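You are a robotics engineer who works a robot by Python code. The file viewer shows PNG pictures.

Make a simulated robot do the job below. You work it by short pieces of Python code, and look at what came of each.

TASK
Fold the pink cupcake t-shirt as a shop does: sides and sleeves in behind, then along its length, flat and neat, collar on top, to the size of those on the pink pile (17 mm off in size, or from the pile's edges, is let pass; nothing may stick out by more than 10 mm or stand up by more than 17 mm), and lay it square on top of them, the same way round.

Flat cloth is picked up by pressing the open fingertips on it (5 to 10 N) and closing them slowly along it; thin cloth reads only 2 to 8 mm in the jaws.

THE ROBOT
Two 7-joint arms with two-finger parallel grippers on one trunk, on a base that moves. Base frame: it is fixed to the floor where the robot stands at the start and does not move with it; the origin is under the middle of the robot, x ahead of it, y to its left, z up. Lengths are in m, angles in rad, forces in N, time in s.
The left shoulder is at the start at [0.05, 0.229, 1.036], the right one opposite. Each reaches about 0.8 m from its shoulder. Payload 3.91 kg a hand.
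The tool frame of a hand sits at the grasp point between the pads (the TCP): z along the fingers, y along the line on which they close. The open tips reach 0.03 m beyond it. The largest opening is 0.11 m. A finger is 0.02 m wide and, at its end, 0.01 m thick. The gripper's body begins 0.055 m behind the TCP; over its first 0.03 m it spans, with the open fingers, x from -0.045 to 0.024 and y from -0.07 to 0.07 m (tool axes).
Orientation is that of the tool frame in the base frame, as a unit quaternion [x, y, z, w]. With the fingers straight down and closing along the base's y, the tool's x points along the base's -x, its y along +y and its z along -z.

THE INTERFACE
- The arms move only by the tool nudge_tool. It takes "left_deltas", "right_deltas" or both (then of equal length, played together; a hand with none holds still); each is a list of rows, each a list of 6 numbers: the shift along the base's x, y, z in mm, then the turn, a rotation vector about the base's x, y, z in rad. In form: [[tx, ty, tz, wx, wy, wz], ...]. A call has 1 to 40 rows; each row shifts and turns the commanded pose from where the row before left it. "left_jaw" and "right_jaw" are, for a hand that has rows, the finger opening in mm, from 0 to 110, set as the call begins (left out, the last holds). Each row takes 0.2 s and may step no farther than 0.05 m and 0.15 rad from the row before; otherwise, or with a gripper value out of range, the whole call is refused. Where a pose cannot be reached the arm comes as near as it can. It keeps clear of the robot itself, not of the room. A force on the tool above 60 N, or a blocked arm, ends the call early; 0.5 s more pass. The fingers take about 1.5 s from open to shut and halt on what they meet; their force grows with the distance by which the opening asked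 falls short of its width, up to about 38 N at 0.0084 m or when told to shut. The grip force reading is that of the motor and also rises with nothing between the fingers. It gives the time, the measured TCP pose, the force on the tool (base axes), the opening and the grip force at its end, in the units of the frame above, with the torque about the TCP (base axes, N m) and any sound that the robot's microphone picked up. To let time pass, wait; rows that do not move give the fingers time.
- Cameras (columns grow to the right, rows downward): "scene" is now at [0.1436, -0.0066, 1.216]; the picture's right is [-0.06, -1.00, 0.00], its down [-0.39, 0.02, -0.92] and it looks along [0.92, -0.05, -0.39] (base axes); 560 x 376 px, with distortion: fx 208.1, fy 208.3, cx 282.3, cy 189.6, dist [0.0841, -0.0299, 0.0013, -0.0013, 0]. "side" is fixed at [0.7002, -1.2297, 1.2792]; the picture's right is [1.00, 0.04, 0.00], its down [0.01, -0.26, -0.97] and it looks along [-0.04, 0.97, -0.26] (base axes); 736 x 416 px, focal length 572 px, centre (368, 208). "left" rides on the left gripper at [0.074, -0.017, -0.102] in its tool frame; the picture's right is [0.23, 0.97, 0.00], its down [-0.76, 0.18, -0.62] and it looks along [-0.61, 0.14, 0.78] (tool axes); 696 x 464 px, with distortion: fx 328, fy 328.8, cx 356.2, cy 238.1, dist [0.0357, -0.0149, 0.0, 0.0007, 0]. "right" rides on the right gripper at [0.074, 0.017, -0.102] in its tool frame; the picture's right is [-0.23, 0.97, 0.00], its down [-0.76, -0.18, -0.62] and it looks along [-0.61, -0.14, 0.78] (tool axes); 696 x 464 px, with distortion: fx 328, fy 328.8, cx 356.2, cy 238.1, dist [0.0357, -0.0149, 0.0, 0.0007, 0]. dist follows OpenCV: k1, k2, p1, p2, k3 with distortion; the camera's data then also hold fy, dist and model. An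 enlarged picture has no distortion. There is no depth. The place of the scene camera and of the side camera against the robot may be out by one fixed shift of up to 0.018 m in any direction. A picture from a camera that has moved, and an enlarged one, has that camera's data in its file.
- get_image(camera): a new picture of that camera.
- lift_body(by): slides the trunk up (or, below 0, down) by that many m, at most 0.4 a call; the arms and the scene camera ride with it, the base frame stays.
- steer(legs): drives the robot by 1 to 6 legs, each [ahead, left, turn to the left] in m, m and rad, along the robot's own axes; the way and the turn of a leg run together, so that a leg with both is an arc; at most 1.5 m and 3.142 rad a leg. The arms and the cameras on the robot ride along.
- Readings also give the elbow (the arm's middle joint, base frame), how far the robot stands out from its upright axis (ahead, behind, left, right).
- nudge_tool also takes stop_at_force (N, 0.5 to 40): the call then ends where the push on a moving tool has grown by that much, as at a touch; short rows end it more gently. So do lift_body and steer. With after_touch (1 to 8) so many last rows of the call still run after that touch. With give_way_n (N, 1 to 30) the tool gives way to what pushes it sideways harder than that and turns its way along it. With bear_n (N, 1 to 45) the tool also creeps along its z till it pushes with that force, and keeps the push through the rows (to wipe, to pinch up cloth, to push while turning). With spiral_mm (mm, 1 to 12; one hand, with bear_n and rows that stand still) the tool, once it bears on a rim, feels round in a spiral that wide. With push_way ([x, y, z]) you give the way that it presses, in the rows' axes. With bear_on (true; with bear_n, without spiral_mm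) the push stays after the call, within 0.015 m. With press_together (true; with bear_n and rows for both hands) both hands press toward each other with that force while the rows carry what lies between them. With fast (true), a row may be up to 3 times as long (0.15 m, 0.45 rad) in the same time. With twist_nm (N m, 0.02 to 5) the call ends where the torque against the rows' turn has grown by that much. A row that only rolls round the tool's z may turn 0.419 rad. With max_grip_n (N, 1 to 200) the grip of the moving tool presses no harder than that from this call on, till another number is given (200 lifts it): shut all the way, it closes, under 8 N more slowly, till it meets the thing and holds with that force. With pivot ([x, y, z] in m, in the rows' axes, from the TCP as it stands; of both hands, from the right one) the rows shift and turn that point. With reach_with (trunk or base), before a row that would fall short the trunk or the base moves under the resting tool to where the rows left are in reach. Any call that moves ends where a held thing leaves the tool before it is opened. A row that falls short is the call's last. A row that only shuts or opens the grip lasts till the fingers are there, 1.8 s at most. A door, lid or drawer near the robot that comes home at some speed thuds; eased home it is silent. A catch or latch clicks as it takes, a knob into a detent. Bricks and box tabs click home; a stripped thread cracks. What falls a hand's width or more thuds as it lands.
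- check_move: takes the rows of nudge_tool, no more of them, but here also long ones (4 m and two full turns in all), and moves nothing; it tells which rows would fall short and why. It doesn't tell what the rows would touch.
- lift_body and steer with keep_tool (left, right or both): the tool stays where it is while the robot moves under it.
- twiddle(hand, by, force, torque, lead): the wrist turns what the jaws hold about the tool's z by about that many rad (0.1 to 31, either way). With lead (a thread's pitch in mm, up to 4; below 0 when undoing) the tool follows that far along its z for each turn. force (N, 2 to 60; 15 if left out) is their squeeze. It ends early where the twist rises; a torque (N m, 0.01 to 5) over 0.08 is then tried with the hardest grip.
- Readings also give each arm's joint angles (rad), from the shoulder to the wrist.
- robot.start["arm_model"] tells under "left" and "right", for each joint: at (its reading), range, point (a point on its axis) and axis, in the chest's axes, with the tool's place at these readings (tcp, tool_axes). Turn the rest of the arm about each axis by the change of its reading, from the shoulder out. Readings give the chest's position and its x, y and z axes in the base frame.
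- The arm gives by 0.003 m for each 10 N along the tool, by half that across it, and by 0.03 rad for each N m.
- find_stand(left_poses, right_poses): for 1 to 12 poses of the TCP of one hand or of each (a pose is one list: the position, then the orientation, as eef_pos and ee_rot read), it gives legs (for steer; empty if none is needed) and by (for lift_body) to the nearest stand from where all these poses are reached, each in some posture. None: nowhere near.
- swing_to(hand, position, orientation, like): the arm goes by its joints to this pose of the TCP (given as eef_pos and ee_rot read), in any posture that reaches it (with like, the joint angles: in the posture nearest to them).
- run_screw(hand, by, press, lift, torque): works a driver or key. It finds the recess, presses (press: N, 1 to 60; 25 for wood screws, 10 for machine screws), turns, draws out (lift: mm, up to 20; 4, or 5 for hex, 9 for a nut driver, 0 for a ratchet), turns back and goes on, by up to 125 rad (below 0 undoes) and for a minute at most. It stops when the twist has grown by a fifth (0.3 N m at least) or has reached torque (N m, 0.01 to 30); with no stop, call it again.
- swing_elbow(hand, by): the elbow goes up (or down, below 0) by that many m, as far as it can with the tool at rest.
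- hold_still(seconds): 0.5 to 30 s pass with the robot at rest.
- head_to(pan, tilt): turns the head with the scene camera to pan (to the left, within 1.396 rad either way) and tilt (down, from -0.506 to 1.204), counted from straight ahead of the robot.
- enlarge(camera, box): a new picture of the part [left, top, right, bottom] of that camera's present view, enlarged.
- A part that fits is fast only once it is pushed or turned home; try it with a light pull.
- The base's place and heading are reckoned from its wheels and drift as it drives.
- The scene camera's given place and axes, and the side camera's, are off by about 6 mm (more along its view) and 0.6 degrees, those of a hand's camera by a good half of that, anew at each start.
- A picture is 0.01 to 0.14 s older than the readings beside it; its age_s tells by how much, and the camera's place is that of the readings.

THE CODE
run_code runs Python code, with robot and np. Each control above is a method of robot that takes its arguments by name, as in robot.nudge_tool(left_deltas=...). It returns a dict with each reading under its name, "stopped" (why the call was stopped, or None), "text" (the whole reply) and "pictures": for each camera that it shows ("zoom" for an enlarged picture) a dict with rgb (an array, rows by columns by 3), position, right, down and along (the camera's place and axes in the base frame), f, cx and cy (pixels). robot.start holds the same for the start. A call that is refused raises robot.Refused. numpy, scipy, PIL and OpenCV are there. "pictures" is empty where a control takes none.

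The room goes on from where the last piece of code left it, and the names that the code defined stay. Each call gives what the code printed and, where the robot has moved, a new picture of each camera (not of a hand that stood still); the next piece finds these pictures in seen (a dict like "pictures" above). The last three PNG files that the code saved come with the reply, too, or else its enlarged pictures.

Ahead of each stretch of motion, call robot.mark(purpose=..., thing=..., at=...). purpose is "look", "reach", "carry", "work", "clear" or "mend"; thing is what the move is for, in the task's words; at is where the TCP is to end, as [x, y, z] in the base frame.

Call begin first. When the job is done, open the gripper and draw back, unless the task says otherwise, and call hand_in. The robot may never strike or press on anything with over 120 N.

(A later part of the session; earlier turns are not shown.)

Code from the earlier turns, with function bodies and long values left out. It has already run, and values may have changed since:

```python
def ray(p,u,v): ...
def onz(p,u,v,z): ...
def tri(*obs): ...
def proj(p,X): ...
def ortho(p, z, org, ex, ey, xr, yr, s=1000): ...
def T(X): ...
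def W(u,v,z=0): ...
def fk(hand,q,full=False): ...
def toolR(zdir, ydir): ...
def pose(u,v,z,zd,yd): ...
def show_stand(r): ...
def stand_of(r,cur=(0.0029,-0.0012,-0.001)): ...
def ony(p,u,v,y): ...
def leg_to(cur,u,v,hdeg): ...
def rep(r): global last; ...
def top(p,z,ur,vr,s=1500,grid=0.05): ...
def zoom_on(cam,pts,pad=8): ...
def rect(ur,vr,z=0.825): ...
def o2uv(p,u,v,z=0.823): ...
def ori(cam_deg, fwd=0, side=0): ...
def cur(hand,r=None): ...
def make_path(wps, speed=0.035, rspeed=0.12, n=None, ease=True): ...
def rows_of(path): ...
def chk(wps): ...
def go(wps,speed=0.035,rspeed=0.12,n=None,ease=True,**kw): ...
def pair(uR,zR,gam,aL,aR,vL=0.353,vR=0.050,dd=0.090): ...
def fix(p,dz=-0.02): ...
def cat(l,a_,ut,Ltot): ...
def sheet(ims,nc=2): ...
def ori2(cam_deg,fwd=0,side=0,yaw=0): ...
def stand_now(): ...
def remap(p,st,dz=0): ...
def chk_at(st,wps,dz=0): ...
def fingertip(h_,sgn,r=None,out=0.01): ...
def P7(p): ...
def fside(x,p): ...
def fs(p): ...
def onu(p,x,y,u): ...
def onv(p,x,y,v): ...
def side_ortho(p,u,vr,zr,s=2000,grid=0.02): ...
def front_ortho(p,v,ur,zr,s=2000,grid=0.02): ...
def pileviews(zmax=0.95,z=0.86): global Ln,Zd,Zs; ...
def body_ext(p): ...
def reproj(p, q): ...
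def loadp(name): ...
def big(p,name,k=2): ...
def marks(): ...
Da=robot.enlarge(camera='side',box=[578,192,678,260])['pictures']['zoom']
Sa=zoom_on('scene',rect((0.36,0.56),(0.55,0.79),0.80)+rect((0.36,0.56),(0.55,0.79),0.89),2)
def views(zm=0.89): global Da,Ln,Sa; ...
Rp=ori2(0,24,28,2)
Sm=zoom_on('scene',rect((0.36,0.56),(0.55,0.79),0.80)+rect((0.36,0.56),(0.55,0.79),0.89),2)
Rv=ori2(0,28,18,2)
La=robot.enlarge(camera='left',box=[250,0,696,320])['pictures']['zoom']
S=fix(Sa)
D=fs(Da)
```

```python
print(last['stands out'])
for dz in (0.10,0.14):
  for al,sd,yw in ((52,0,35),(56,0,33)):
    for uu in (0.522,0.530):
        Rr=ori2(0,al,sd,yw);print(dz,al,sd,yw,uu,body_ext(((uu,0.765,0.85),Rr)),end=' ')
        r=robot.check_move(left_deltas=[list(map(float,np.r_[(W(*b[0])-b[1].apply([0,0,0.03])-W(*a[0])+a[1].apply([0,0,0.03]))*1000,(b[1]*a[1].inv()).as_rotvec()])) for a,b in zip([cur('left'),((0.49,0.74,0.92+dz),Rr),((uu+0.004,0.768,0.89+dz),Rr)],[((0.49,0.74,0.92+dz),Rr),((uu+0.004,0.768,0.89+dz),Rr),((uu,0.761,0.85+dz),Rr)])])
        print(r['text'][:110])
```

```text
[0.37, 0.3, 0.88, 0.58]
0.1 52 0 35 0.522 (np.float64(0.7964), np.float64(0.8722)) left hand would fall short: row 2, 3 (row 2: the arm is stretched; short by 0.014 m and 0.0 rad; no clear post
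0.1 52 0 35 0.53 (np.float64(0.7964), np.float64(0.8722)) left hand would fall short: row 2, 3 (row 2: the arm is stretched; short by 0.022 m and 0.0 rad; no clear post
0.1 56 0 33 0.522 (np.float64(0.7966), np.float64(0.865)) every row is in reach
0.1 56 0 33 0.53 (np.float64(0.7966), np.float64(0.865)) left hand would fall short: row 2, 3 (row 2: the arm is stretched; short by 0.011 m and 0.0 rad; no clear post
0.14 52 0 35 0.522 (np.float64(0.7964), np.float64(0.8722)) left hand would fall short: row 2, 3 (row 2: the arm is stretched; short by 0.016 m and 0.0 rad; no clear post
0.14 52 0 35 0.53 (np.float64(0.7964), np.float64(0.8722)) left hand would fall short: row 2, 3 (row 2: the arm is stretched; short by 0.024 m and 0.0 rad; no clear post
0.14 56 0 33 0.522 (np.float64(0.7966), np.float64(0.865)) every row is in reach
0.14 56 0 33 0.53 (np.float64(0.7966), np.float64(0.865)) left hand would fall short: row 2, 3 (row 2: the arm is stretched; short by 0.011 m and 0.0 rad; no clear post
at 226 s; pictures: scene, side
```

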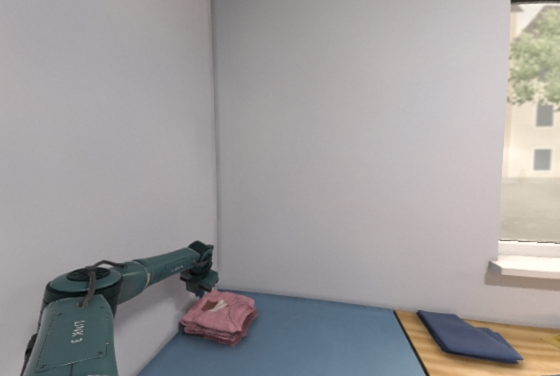

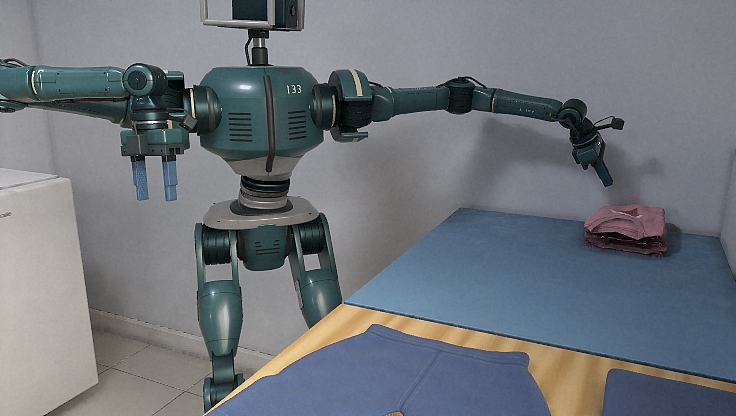

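```python
def qchk(wps):
    w=[cur('left')]+list(wps)
    r=robot.check_move(left_deltas=[list(map(float,np.r_[(W(*b[0])-b[1].apply([0,0,0.03])-W(*a[0])+a[1].apply([0,0,0.03]))*1000,(b[1]*a[1].inv()).as_rotvec()])) for a,b in zip(w[:-1],w[1:])])
    return r['text'][:150]
for al,sd,yw in ((58,0,32),(61,0,31),(64,0,30)):
    for uu in (0.515,0.522):
        Rr=ori2(0,al,sd,yw);print(al,sd,yw,uu,body_ext(((uu,0.765,0.85),Rr)),qchk([((0.49,0.74,0.92),Rr),((uu+0.003,0.766,0.89),Rr),((uu,0.760,0.85),Rr)]))
for al,sd,yw in ((45,0,38),(48,0,37),(52,0,35)):
    Rr=ori2(0,al,sd,yw);print(al,sd,yw,body_ext(((0.49,0.768,0.85),Rr)),qchk([((0.47,0.74,0.92),Rr),((0.492,0.768,0.89),Rr),((0.485,0.758,0.85),Rr)]))
```

```text
58 0 32 0.515 (np.float64(0.7969), np.float64(0.8613)) left hand would fall short: row 2, 3 (row 2: the arm is stretched; short by 0.006 m and 0.0 rad; the last pose is in reach with the trunk moved by -0.
58 0 32 0.522 (np.float64(0.7969), np.float64(0.8613)) left hand would fall short: row 2, 3 (row 2: the arm is stretched; short by 0.012 m and 0.0 rad; the last pose is in reach with the trunk moved by -0.
61 0 31 0.515 (np.float64(0.7966), np.float64(0.8558)) left hand would fall short: row 3 (row 3: the arm is stretched; short by 0.028 m and 0.0 rad; the last pose is in reach with the trunk moved by -0.05 
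61 0 31 0.522 (np.float64(0.7966), np.float64(0.8558)) left hand would fall short: row 2, 3 (row 2: the arm is stretched; short by 0.007 m and 0.0 rad; the last pose is in reach with the trunk moved by -0.
64 0 30 0.515 (np.float64(0.7966), np.float64(0.8503)) left hand would fall short: row 3 (row 3: the arm is stretched; short by 0.009 m and 0.0 rad; the last pose is in reach with the trunk moved by -0.05 
64 0 30 0.522 (np.float64(0.7966), np.float64(0.8503)) left hand would fall short: row 2, 3 (row 2: the arm is stretched; short by 0.006 m and 0.0 rad; the last pose is in reach with the trunk moved by -0.
45 0 38 (np.float64(0.8006), np.float64(0.8846)) left hand would fall short: row 2, 3 (row 2: the arm is stretched; short by 0.009 m and 0.0 rad; the last pose is in reach with the trunk moved by -0.
48 0 37 (np.float64(0.7996), np.float64(0.8794)) every row is in reach
52 0 35 (np.float64(0.7994), np.float64(0.8722)) every row is in reach
at 226 s; pictures: scene, side
```

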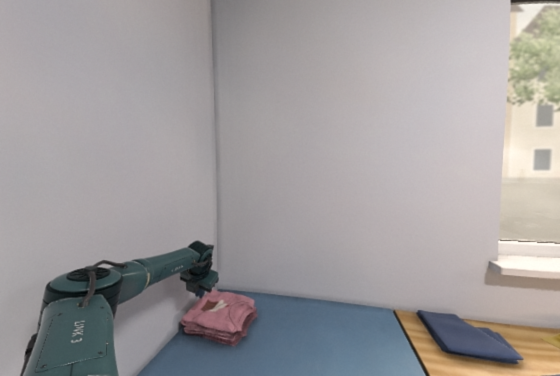

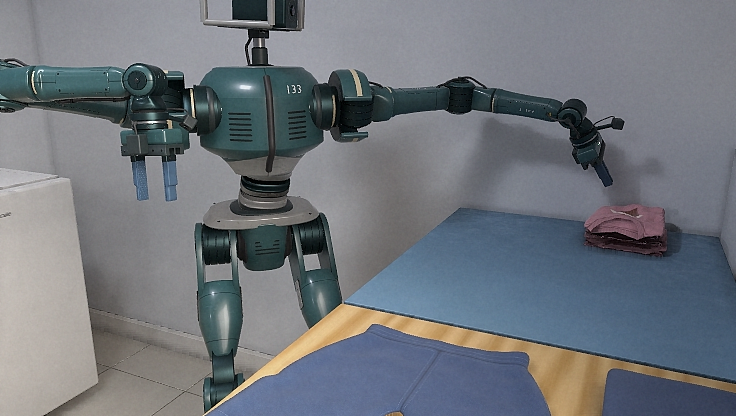

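```python
Rf=ori2(0,60,0,31)
robot.mark(purpose='reach',thing='pink cupcake t-shirt',at=list(W(0.528,0.766,0.895)-Rf.apply([0,0,0.03])))
r=robot.lift_body(by=-0.10,keep_tool='left');rep(r);print(cur('left')[0])
for uu in (0.522,0.528,0.534):
    print(uu,qchk([((0.47,0.74,0.925),ori2(0,48,6,20)),((uu+0.002,0.766,0.895),Rf),((uu,0.760,0.85),Rf)]))
print(body_ext(((0.47,0.74,0.925),ori2(0,48,6,20))),body_ext(((0.53,0.766,0.895),Rf)))
```

```text
stopped None t 228.3 base [-0.3755  0.2769] -44.5 chest z 1.0357
left [0.3912 0.7166 0.9559] z [ 0.46  0.29 -0.84] y [ 0.03 -0.95 -0.31] F [0.6 0.3 0.3] w 0.004 0.1 q [ 1.4   1.74 -1.14  0.99 -2.    1.32 -0.02]
right [-0.323  -0.1275  0.9238] z [ 0.08 -0.09 -0.99] y [1.   0.04 0.08] F [0.1 0.2 0.1] w 0.0604 0.1 q [ 2.14  1.21 -1.87  2.39 -1.38  1.55 -1.23]
[0.4049 0.7252 0.9306]
0.522 every row is in reach
0.528 every row is in reach
0.534 left hand would fall short: row 2, 3 (row 2: the arm is stretched; short by 0.003 m and 0.017 rad; the last pose is in reach with the trunk moved by -
(np.float64(0.786), np.float64(0.9519)) (np.float64(0.7982), np.float64(0.9027))
at 228 s; pictures: scene, right, side
```

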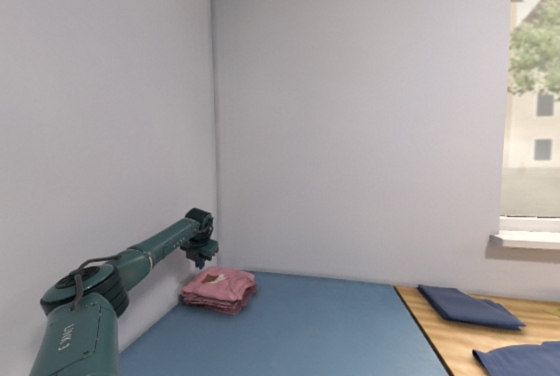

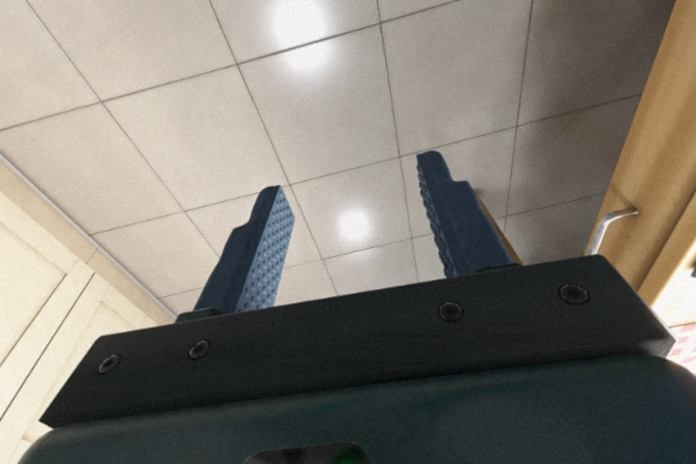

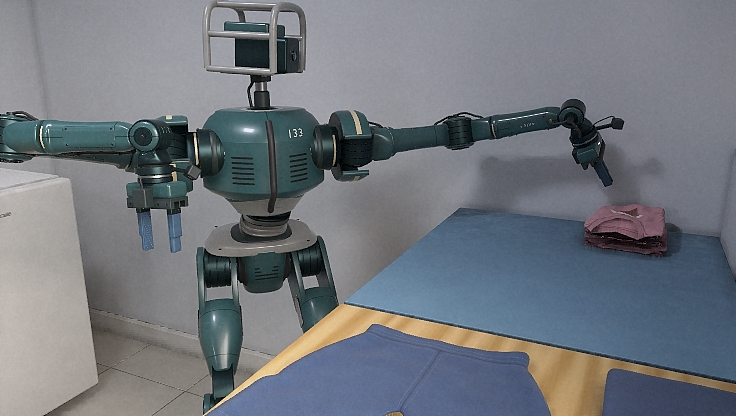

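```python
r=go({'left':[((0.47,0.742,0.922),ori2(0,48,6,20)),((0.528,0.765,0.897),Rf)]},speed=0.02,rspeed=0.08)
robot.mark(purpose='work',thing='pink cupcake t-shirt',at=list(W(0.525,0.758,0.852)-Rf.apply([0,0,0.03])))
r=go({'left':[((0.528,0.764,0.873),Rf),((0.525,0.758,0.852),Rf)]},n=9)
views()
```

```text
rows 12 max step 18.1 0.076
stopped None t 231.1 base [-0.3755  0.2769] -44.5 chest z 1.0361
left [0.5055 0.7524 0.9114] z [ 0.74  0.45 -0.5 ] y [ 0.51 -0.86 -0.  ] F [ 0.7  0.6 -0.2] w 0.004 0.1 q [ 1.3   1.41 -1.35  0.38 -2.04  0.54  0.58]
right [-0.3231 -0.1274  0.9236] z [ 0.08 -0.09 -0.99] y [1.   0.04 0.08] F [-0.4  0.   0.1] w 0.0604 0.0 q [ 2.14  1.22 -1.87  2.39 -1.38  1.55 -1.23]
 tip left [0.5278 0.7657 0.8965] aim [0.528 0.765 0.897]
["left joints allow a turn about the tool's z of: [3.491, -2.443]", 'stops so far: 1']
rows 9 max step 6.5 0.001
stopped None t 233.2 base [-0.3755  0.2769] -44.5 chest z 1.0361
left [0.5025 0.745  0.8669] z [ 0.74  0.45 -0.5 ] y [ 0.51 -0.86 -0.  ] F [1.1 1.1 0.6] w 0.004 0.1 q [ 1.13  1.41 -1.4   0.43 -2.02  0.46  0.76]
right [-0.3231 -0.1274  0.9235] z [ 0.08 -0.09 -0.99] y [1.   0.04 0.08] F [-0.1 -0.   0. ] w 0.0604 0.1 q [ 2.14  1.21 -1.87  2.39 -1.38  1.55 -1.23]
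 tip left [0.5247 0.7584 0.8519] aim [0.525 0.758 0.852]
["left joints allow a turn about the tool's z of: [3.84, -2.269]", 'stops so far: 1']
at 233 s; pictures: scene, left, side, a.png, b.png
```

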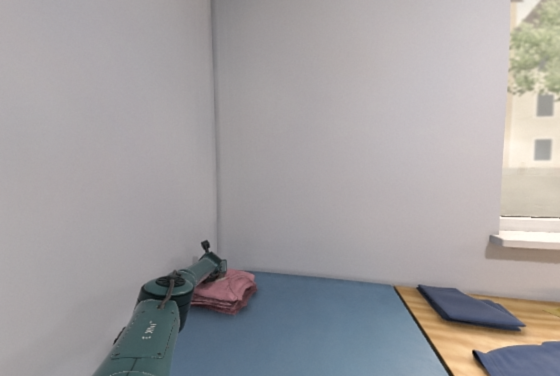

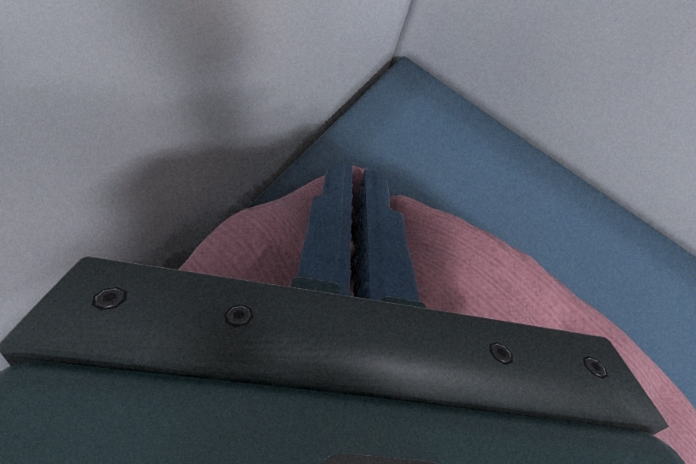

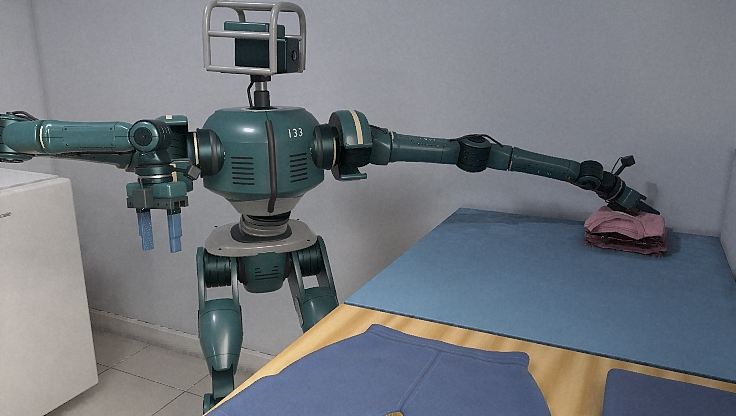

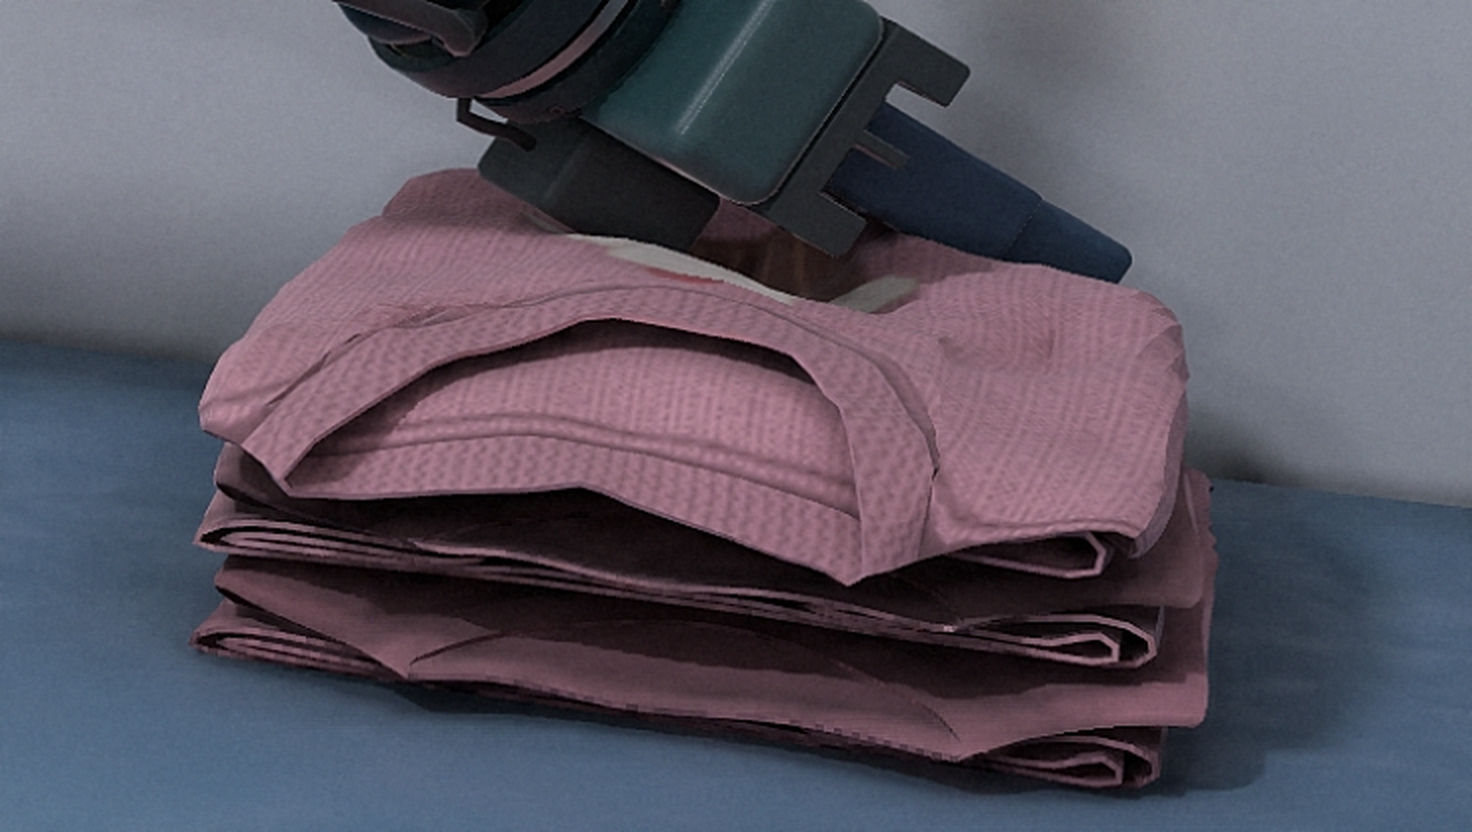

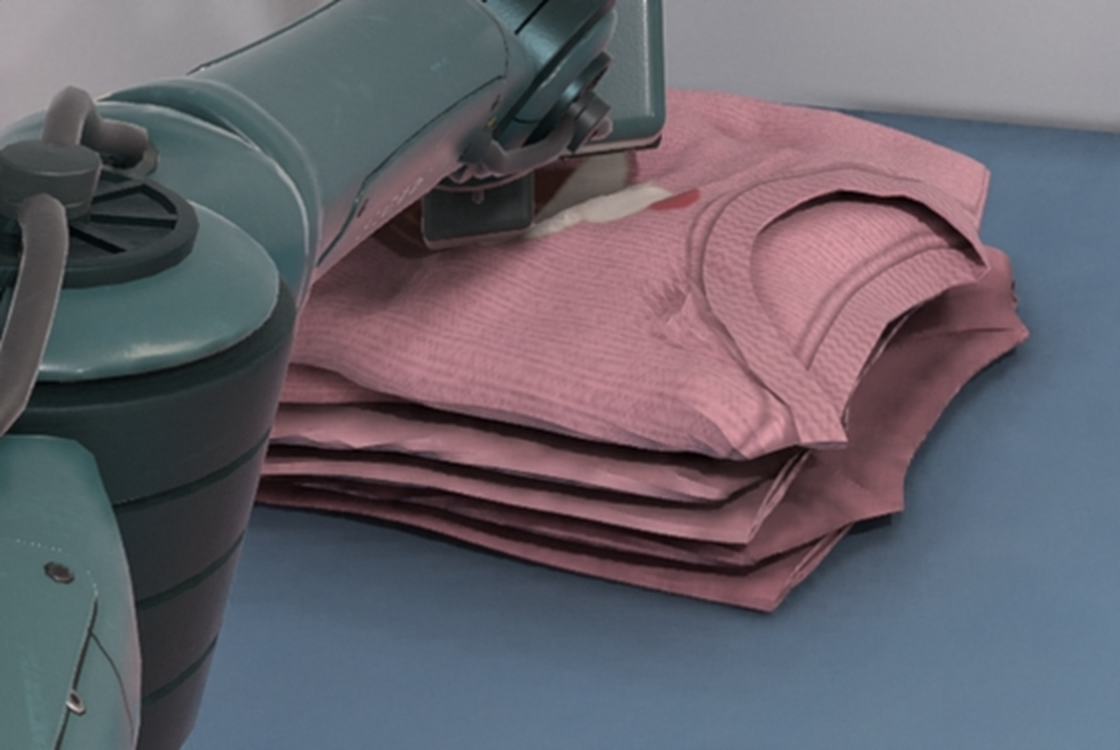

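```python
Rm_=ori2(0,50,0,37)
print(body_ext(((0.487,0.772,0.85),Rm_)))
robot.mark(purpose='work',thing='pink cupcake t-shirt',at=list(W(0.48,0.76,0.85)-Rm_.apply([0,0,0.03])))
r=go({'left':[((0.521,0.753,0.849),Rf),((0.519,0.753,0.870),Rf),((0.508,0.76,0.898),ori2(0,56,0,33)),((0.488,0.772,0.897),Rm_)]},speed=0.008,rspeed=0.05)
Dm=robot.enlarge(camera='side',box=[578,192,678,260])['pictures']['zoom']
r=go({'left':[((0.486,0.771,0.874),Rm_),((0.483,0.766,0.853),Rm_),((0.479,0.759,0.849),Rm_)]},speed=0.006)
Rv=ori2(0,38,6,14)
robot.mark(purpose='reach',thing='pink cupcake t-shirt',at=list(W(0.44,0.69,0.935)-Rv.apply([0,0,0.03])))
r=go({'left':[((0.477,0.758,0.870),Rm_),((0.472,0.752,0.898),ori2(0,49,0,36)),((0.44,0.69,0.935),Rv)]},speed=0.014,rspeed=0.08)
views();big(Dm,'c.png')
```

```text
(np.float64(0.802), np.float64(0.8758))
rows 13 max step 9.5 0.04
stopped None t 236.2 base [-0.3755  0.2769] -44.5 chest z 1.0361
left [0.4703 0.7574 0.9164] z [ 0.61  0.46 -0.64] y [ 0.6 -0.8  0. ] F [1.1 0.3 0. ] w 0.004 0.1 q [ 1.32  1.51 -1.25  0.55 -2.12  0.84  0.65]
right [-0.3229 -0.1274  0.9234] z [ 0.08 -0.09 -0.99] y [1.   0.04 0.08] F [-0.1 -0.   0. ] w 0.0604 0.1 q [ 2.14  1.21 -1.87  2.39 -1.38  1.55 -1.23]
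 tip left [0.4887 0.7712 0.8971] aim [0.488 0.772 0.897]
["left joints allow a turn about the tool's z of: [3.665, -2.269]", 'stops so far: 1']
rows 12 max step 5.9 0.001
stopped None t 238.9 base [-0.3755  0.2769] -44.5 chest z 1.0361
left [0.4608 0.7453 0.8675] z [ 0.61  0.47 -0.64] y [ 0.6 -0.8 -0. ] F [0.9 1.  0.3] w 0.004 0.0 q [ 1.14  1.57 -1.37  0.72 -2.05  0.74  0.9 ]
right [-0.323  -0.1275  0.9234] z [ 0.08 -0.09 -0.99] y [1.   0.04 0.08] F [-0.1  0.1  0. ] w 0.0604 0.2 q [ 2.14  1.21 -1.87  2.39 -1.38  1.55 -1.23]
 tip left [0.4791 0.7592 0.8483] aim [0.479 0.759 0.849]
["left joints allow a turn about the tool's z of: [3.84, -2.094]", 'stops so far: 1']
rows 12 max step 14.3 0.07
stopped None t 241.8 base [-0.3755  0.2769] -44.5 chest z 1.0361
left [0.4219 0.6825 0.9592] z [ 0.58  0.23 -0.78] y [ 0.24 -0.96 -0.11] F [0.8 0.7 0. ] w 0.004 0.0 q [ 1.41  1.72 -1.18  1.02 -1.97  1.18  0.32]
right [-0.323  -0.1275  0.9235] z [ 0.08 -0.09 -0.99] y [1.   0.04 0.08] F [-0.1  0.2 -0.1] w 0.0604 0.1 q [ 2.14  1.21 -1.87  2.39 -1.38  1.55 -1.23]
 tip left [0.4392 0.6894 0.9357] aim [0.44  0.69  0.935]
["left joints allow a turn about the tool's z of: [3.316, -2.618]", 'stops so far: 1']
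at 242 s; pictures: scene, left, side, a.png, b.png, c.png
```

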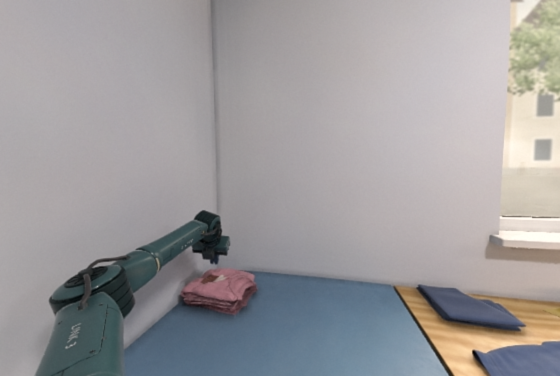

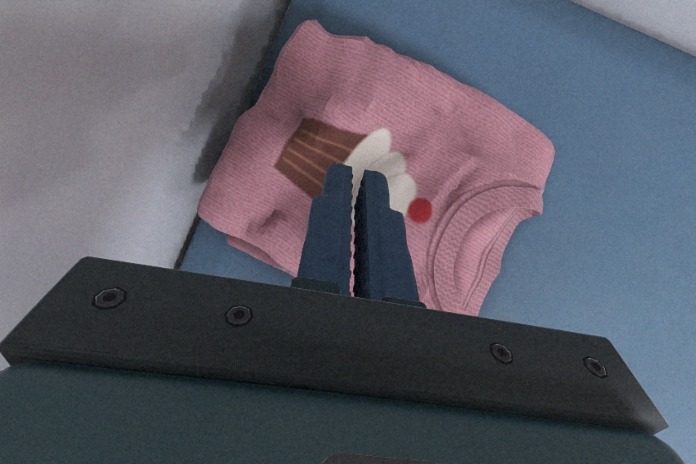

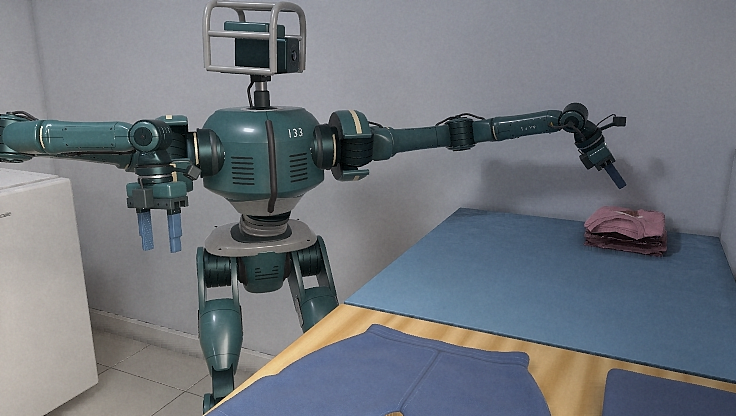

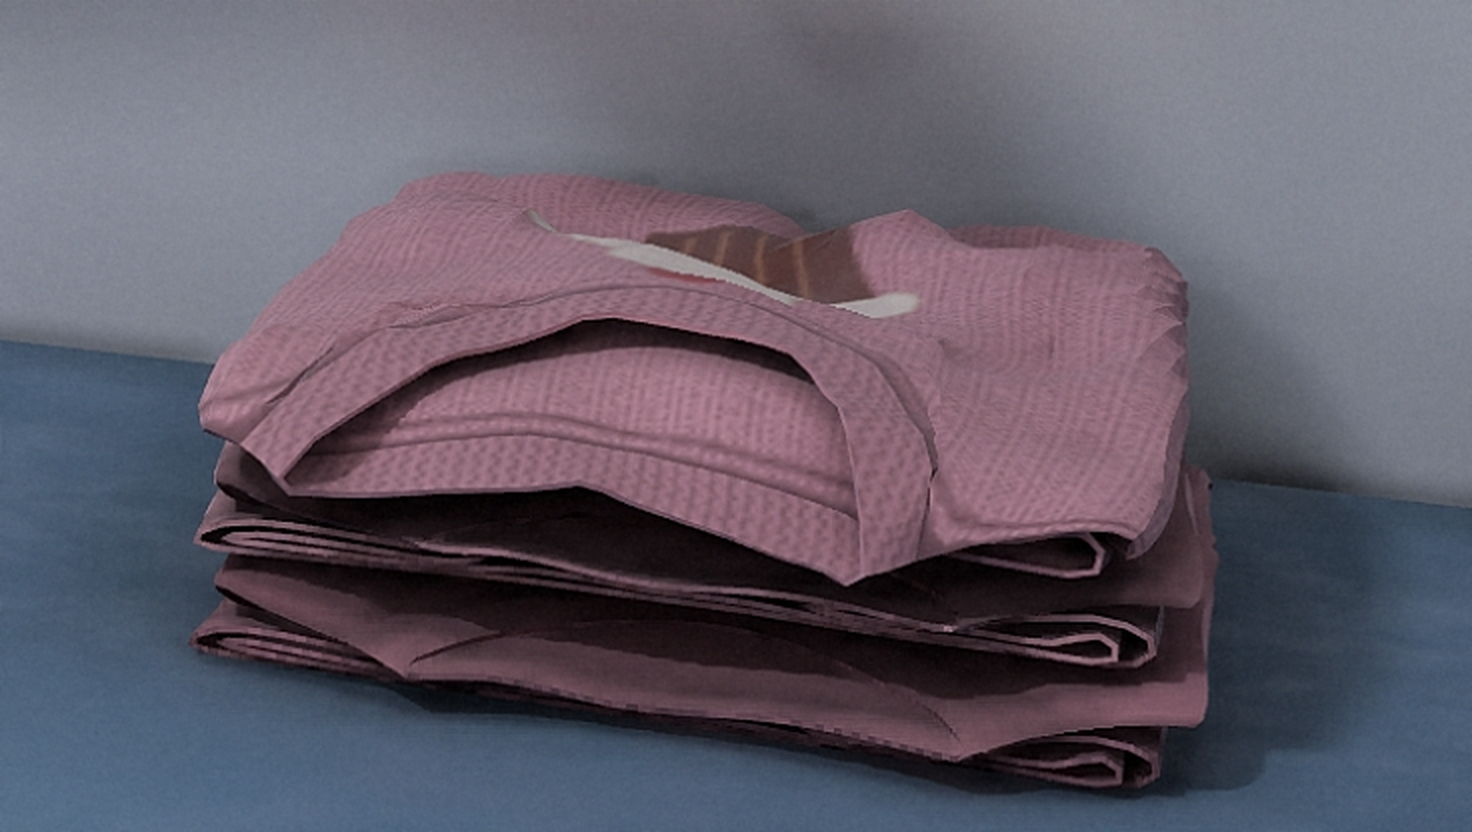

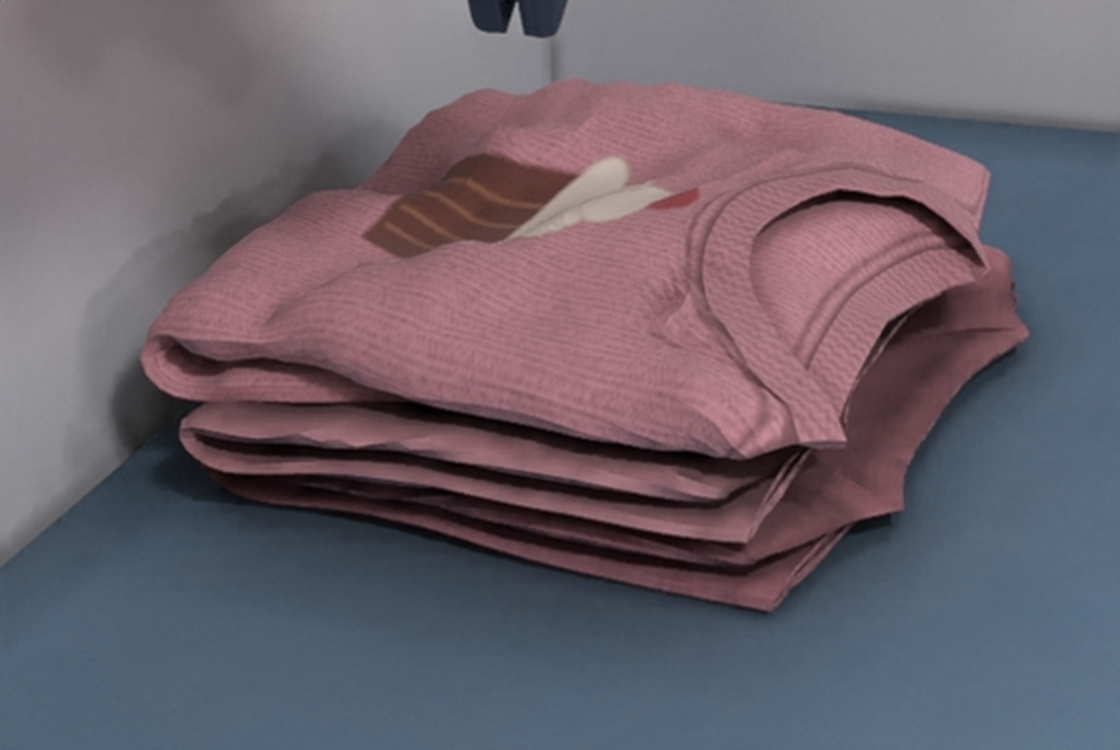

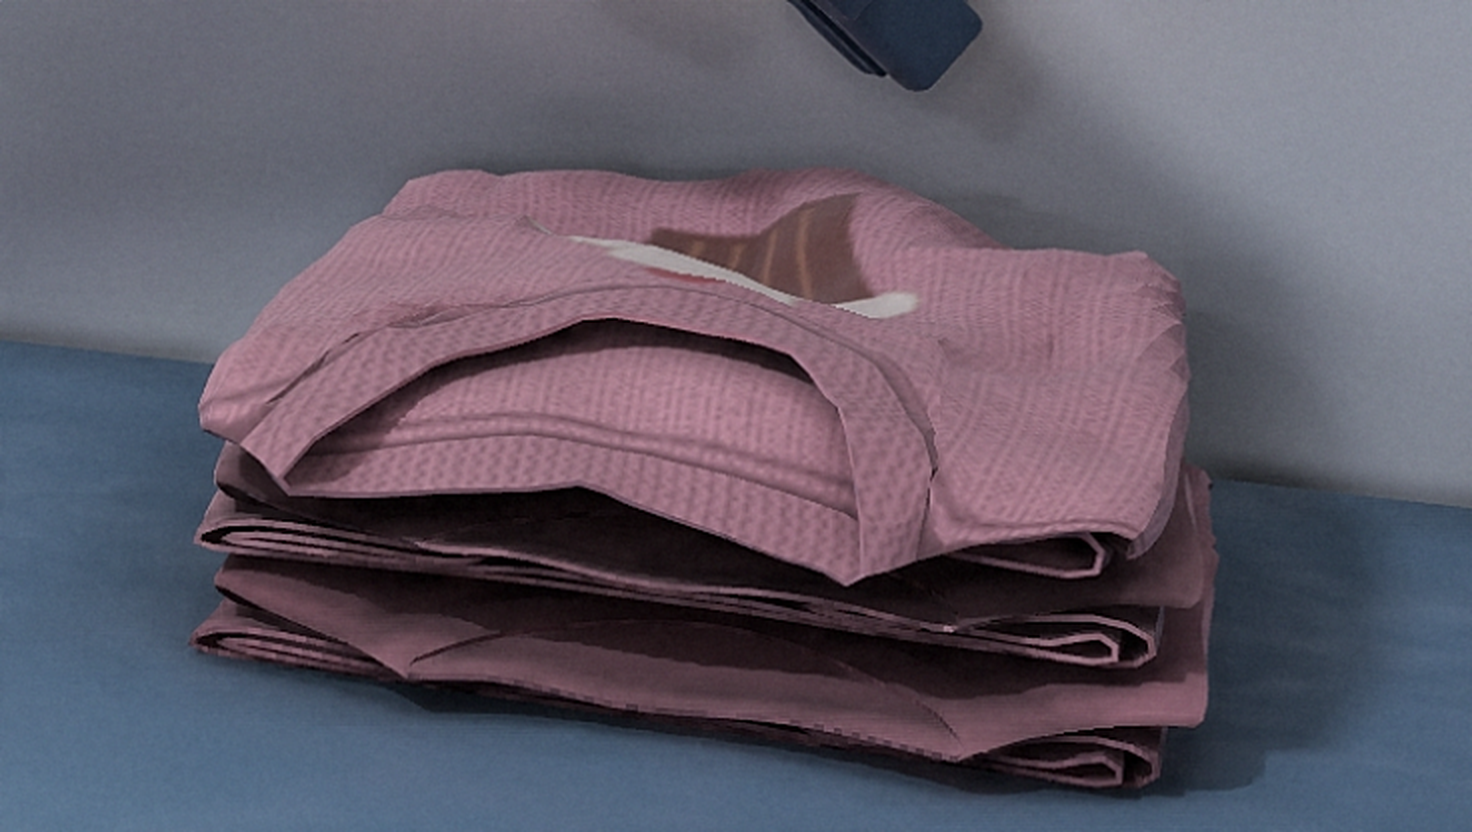

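```python
La=robot.enlarge(camera='left',box=[160,0,620,320])['pictures']['zoom'];print(T(La['position']))
top(La,0.86,(0.33,0.59),(0.52,0.82),s=3500,grid=0.02).save('a.png')
S=fix(Sa);D=fs(Da)
sheet([front_ortho(D,v,(0.34,0.58),(0.82,0.90),s=4000,grid=0.01) for v in (0.63,0.725,0.765)],1).save('b.png')
sheet([side_ortho(S,u,(0.54,0.82),(0.79,0.90),s=4000,grid=0.01) for u in (0.382,0.545)],1).save('c.png')
for nm,a,b in (('peak',(497,128),(908,210)),('foot near',(362,235),(645,238)),('cream far',(618,157),(918,299)),('cherry',(675,198),(682,275)),('far tip',(988,270),(850,586))):
    x,e=tri((S,a[0]/2,a[1]/2),(D,b[0]/2,b[1]/2));print(nm,np.round(T(x),4),np.round(e,4))
```

```text
[0.4169 0.6857 1.0856]
peak [0.4967 0.7325 0.8719] [0.0037 0.0037]
foot near [0.4453 0.7497 0.8565] [0.0025 0.0025]
cream far [0.5004 0.6899 0.8637] [0.0029 0.0029]
cherry [0.455  0.6456 0.875 ] [0.0025 0.0025]
far tip [0.4936 0.5562 0.8403] [0.0003 0.0003]
at 242 s; pictures: a.png, b.png, c.png
```

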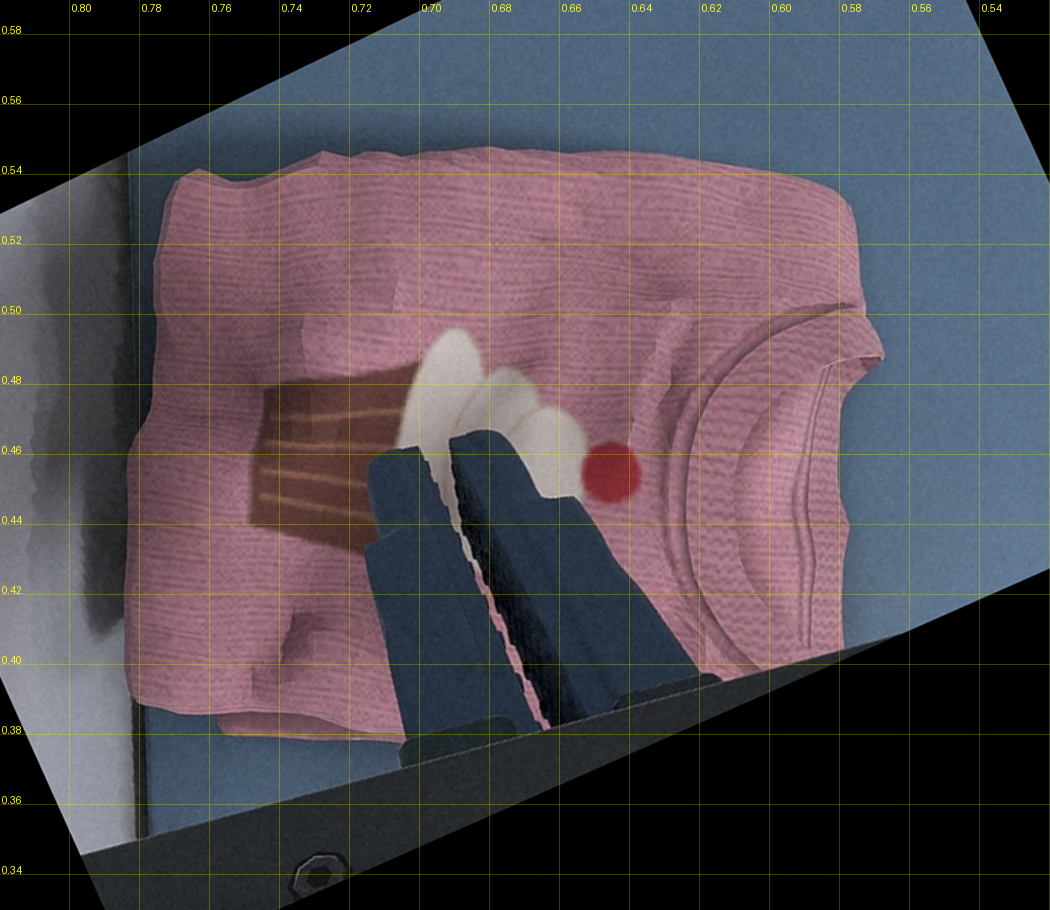

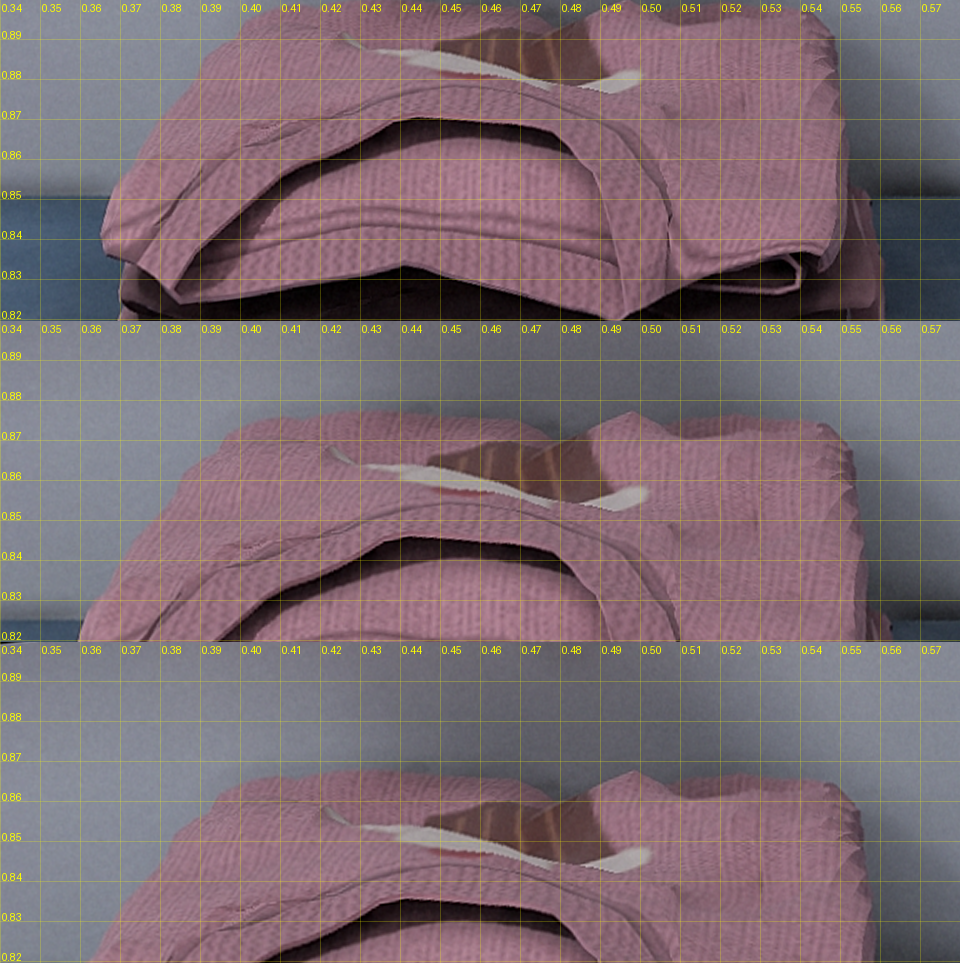

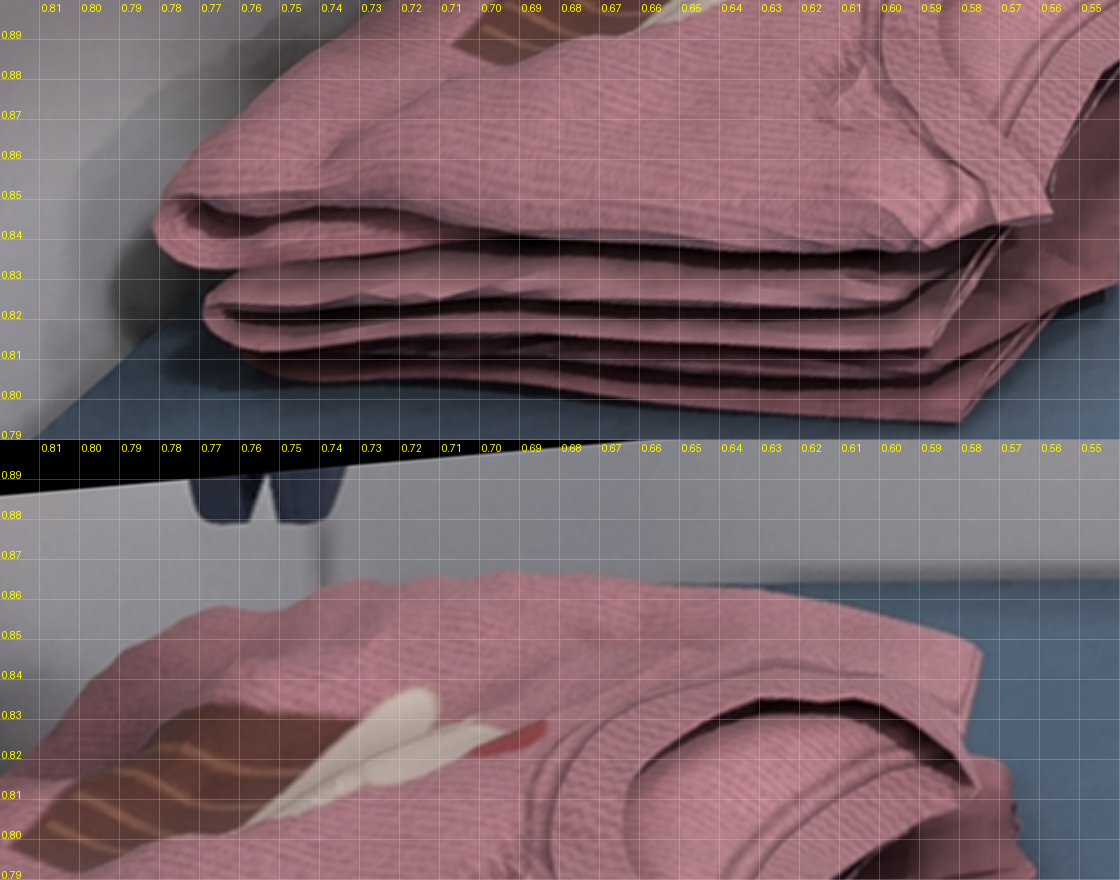

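```python
Rn_=ori2(0,33,0,0)
wp=[((0.455,0.65,0.905),Rn_),((0.459,0.643,0.875),Rn_),((0.459,0.642,0.849),Rn_)]
print(qchk(wp))
robot.mark(purpose='work',thing='pink cupcake t-shirt',at=list(W(0.459,0.642,0.849)-Rn_.apply([0,0,0.03])))
r=go({'left':wp},speed=0.010,rspeed=0.06,left_jaw=40)
views()
```

```text
every row is in reach
rows 13 max step 10.4 0.052
stopped None t 244.6 base [-0.3755  0.2769] -44.5 chest z 1.0361
left [0.443  0.6428 0.8751] z [ 0.55 -0.   -0.84] y [ 0.01 -1.    0.01] F [1.1 0.4 2.5] w 0.0399 0.1 q [ 1.29  1.62 -1.34  0.84 -1.53  0.97  0.01]
right [-0.3232 -0.1274  0.9234] z [ 0.08 -0.09 -0.99] y [1.   0.04 0.08] F [-0.   0.1  0. ] w 0.0604 0.1 q [ 2.14  1.21 -1.87  2.39 -1.38  1.55 -1.23]
 tip left [0.4594 0.6428 0.85  ] aim [0.459 0.642 0.849]
["left joints allow a turn about the tool's z of: [2.967, -2.967]", 'stops so far: 1']
at 245 s; pictures: scene, left, side, a.png, b.png
```

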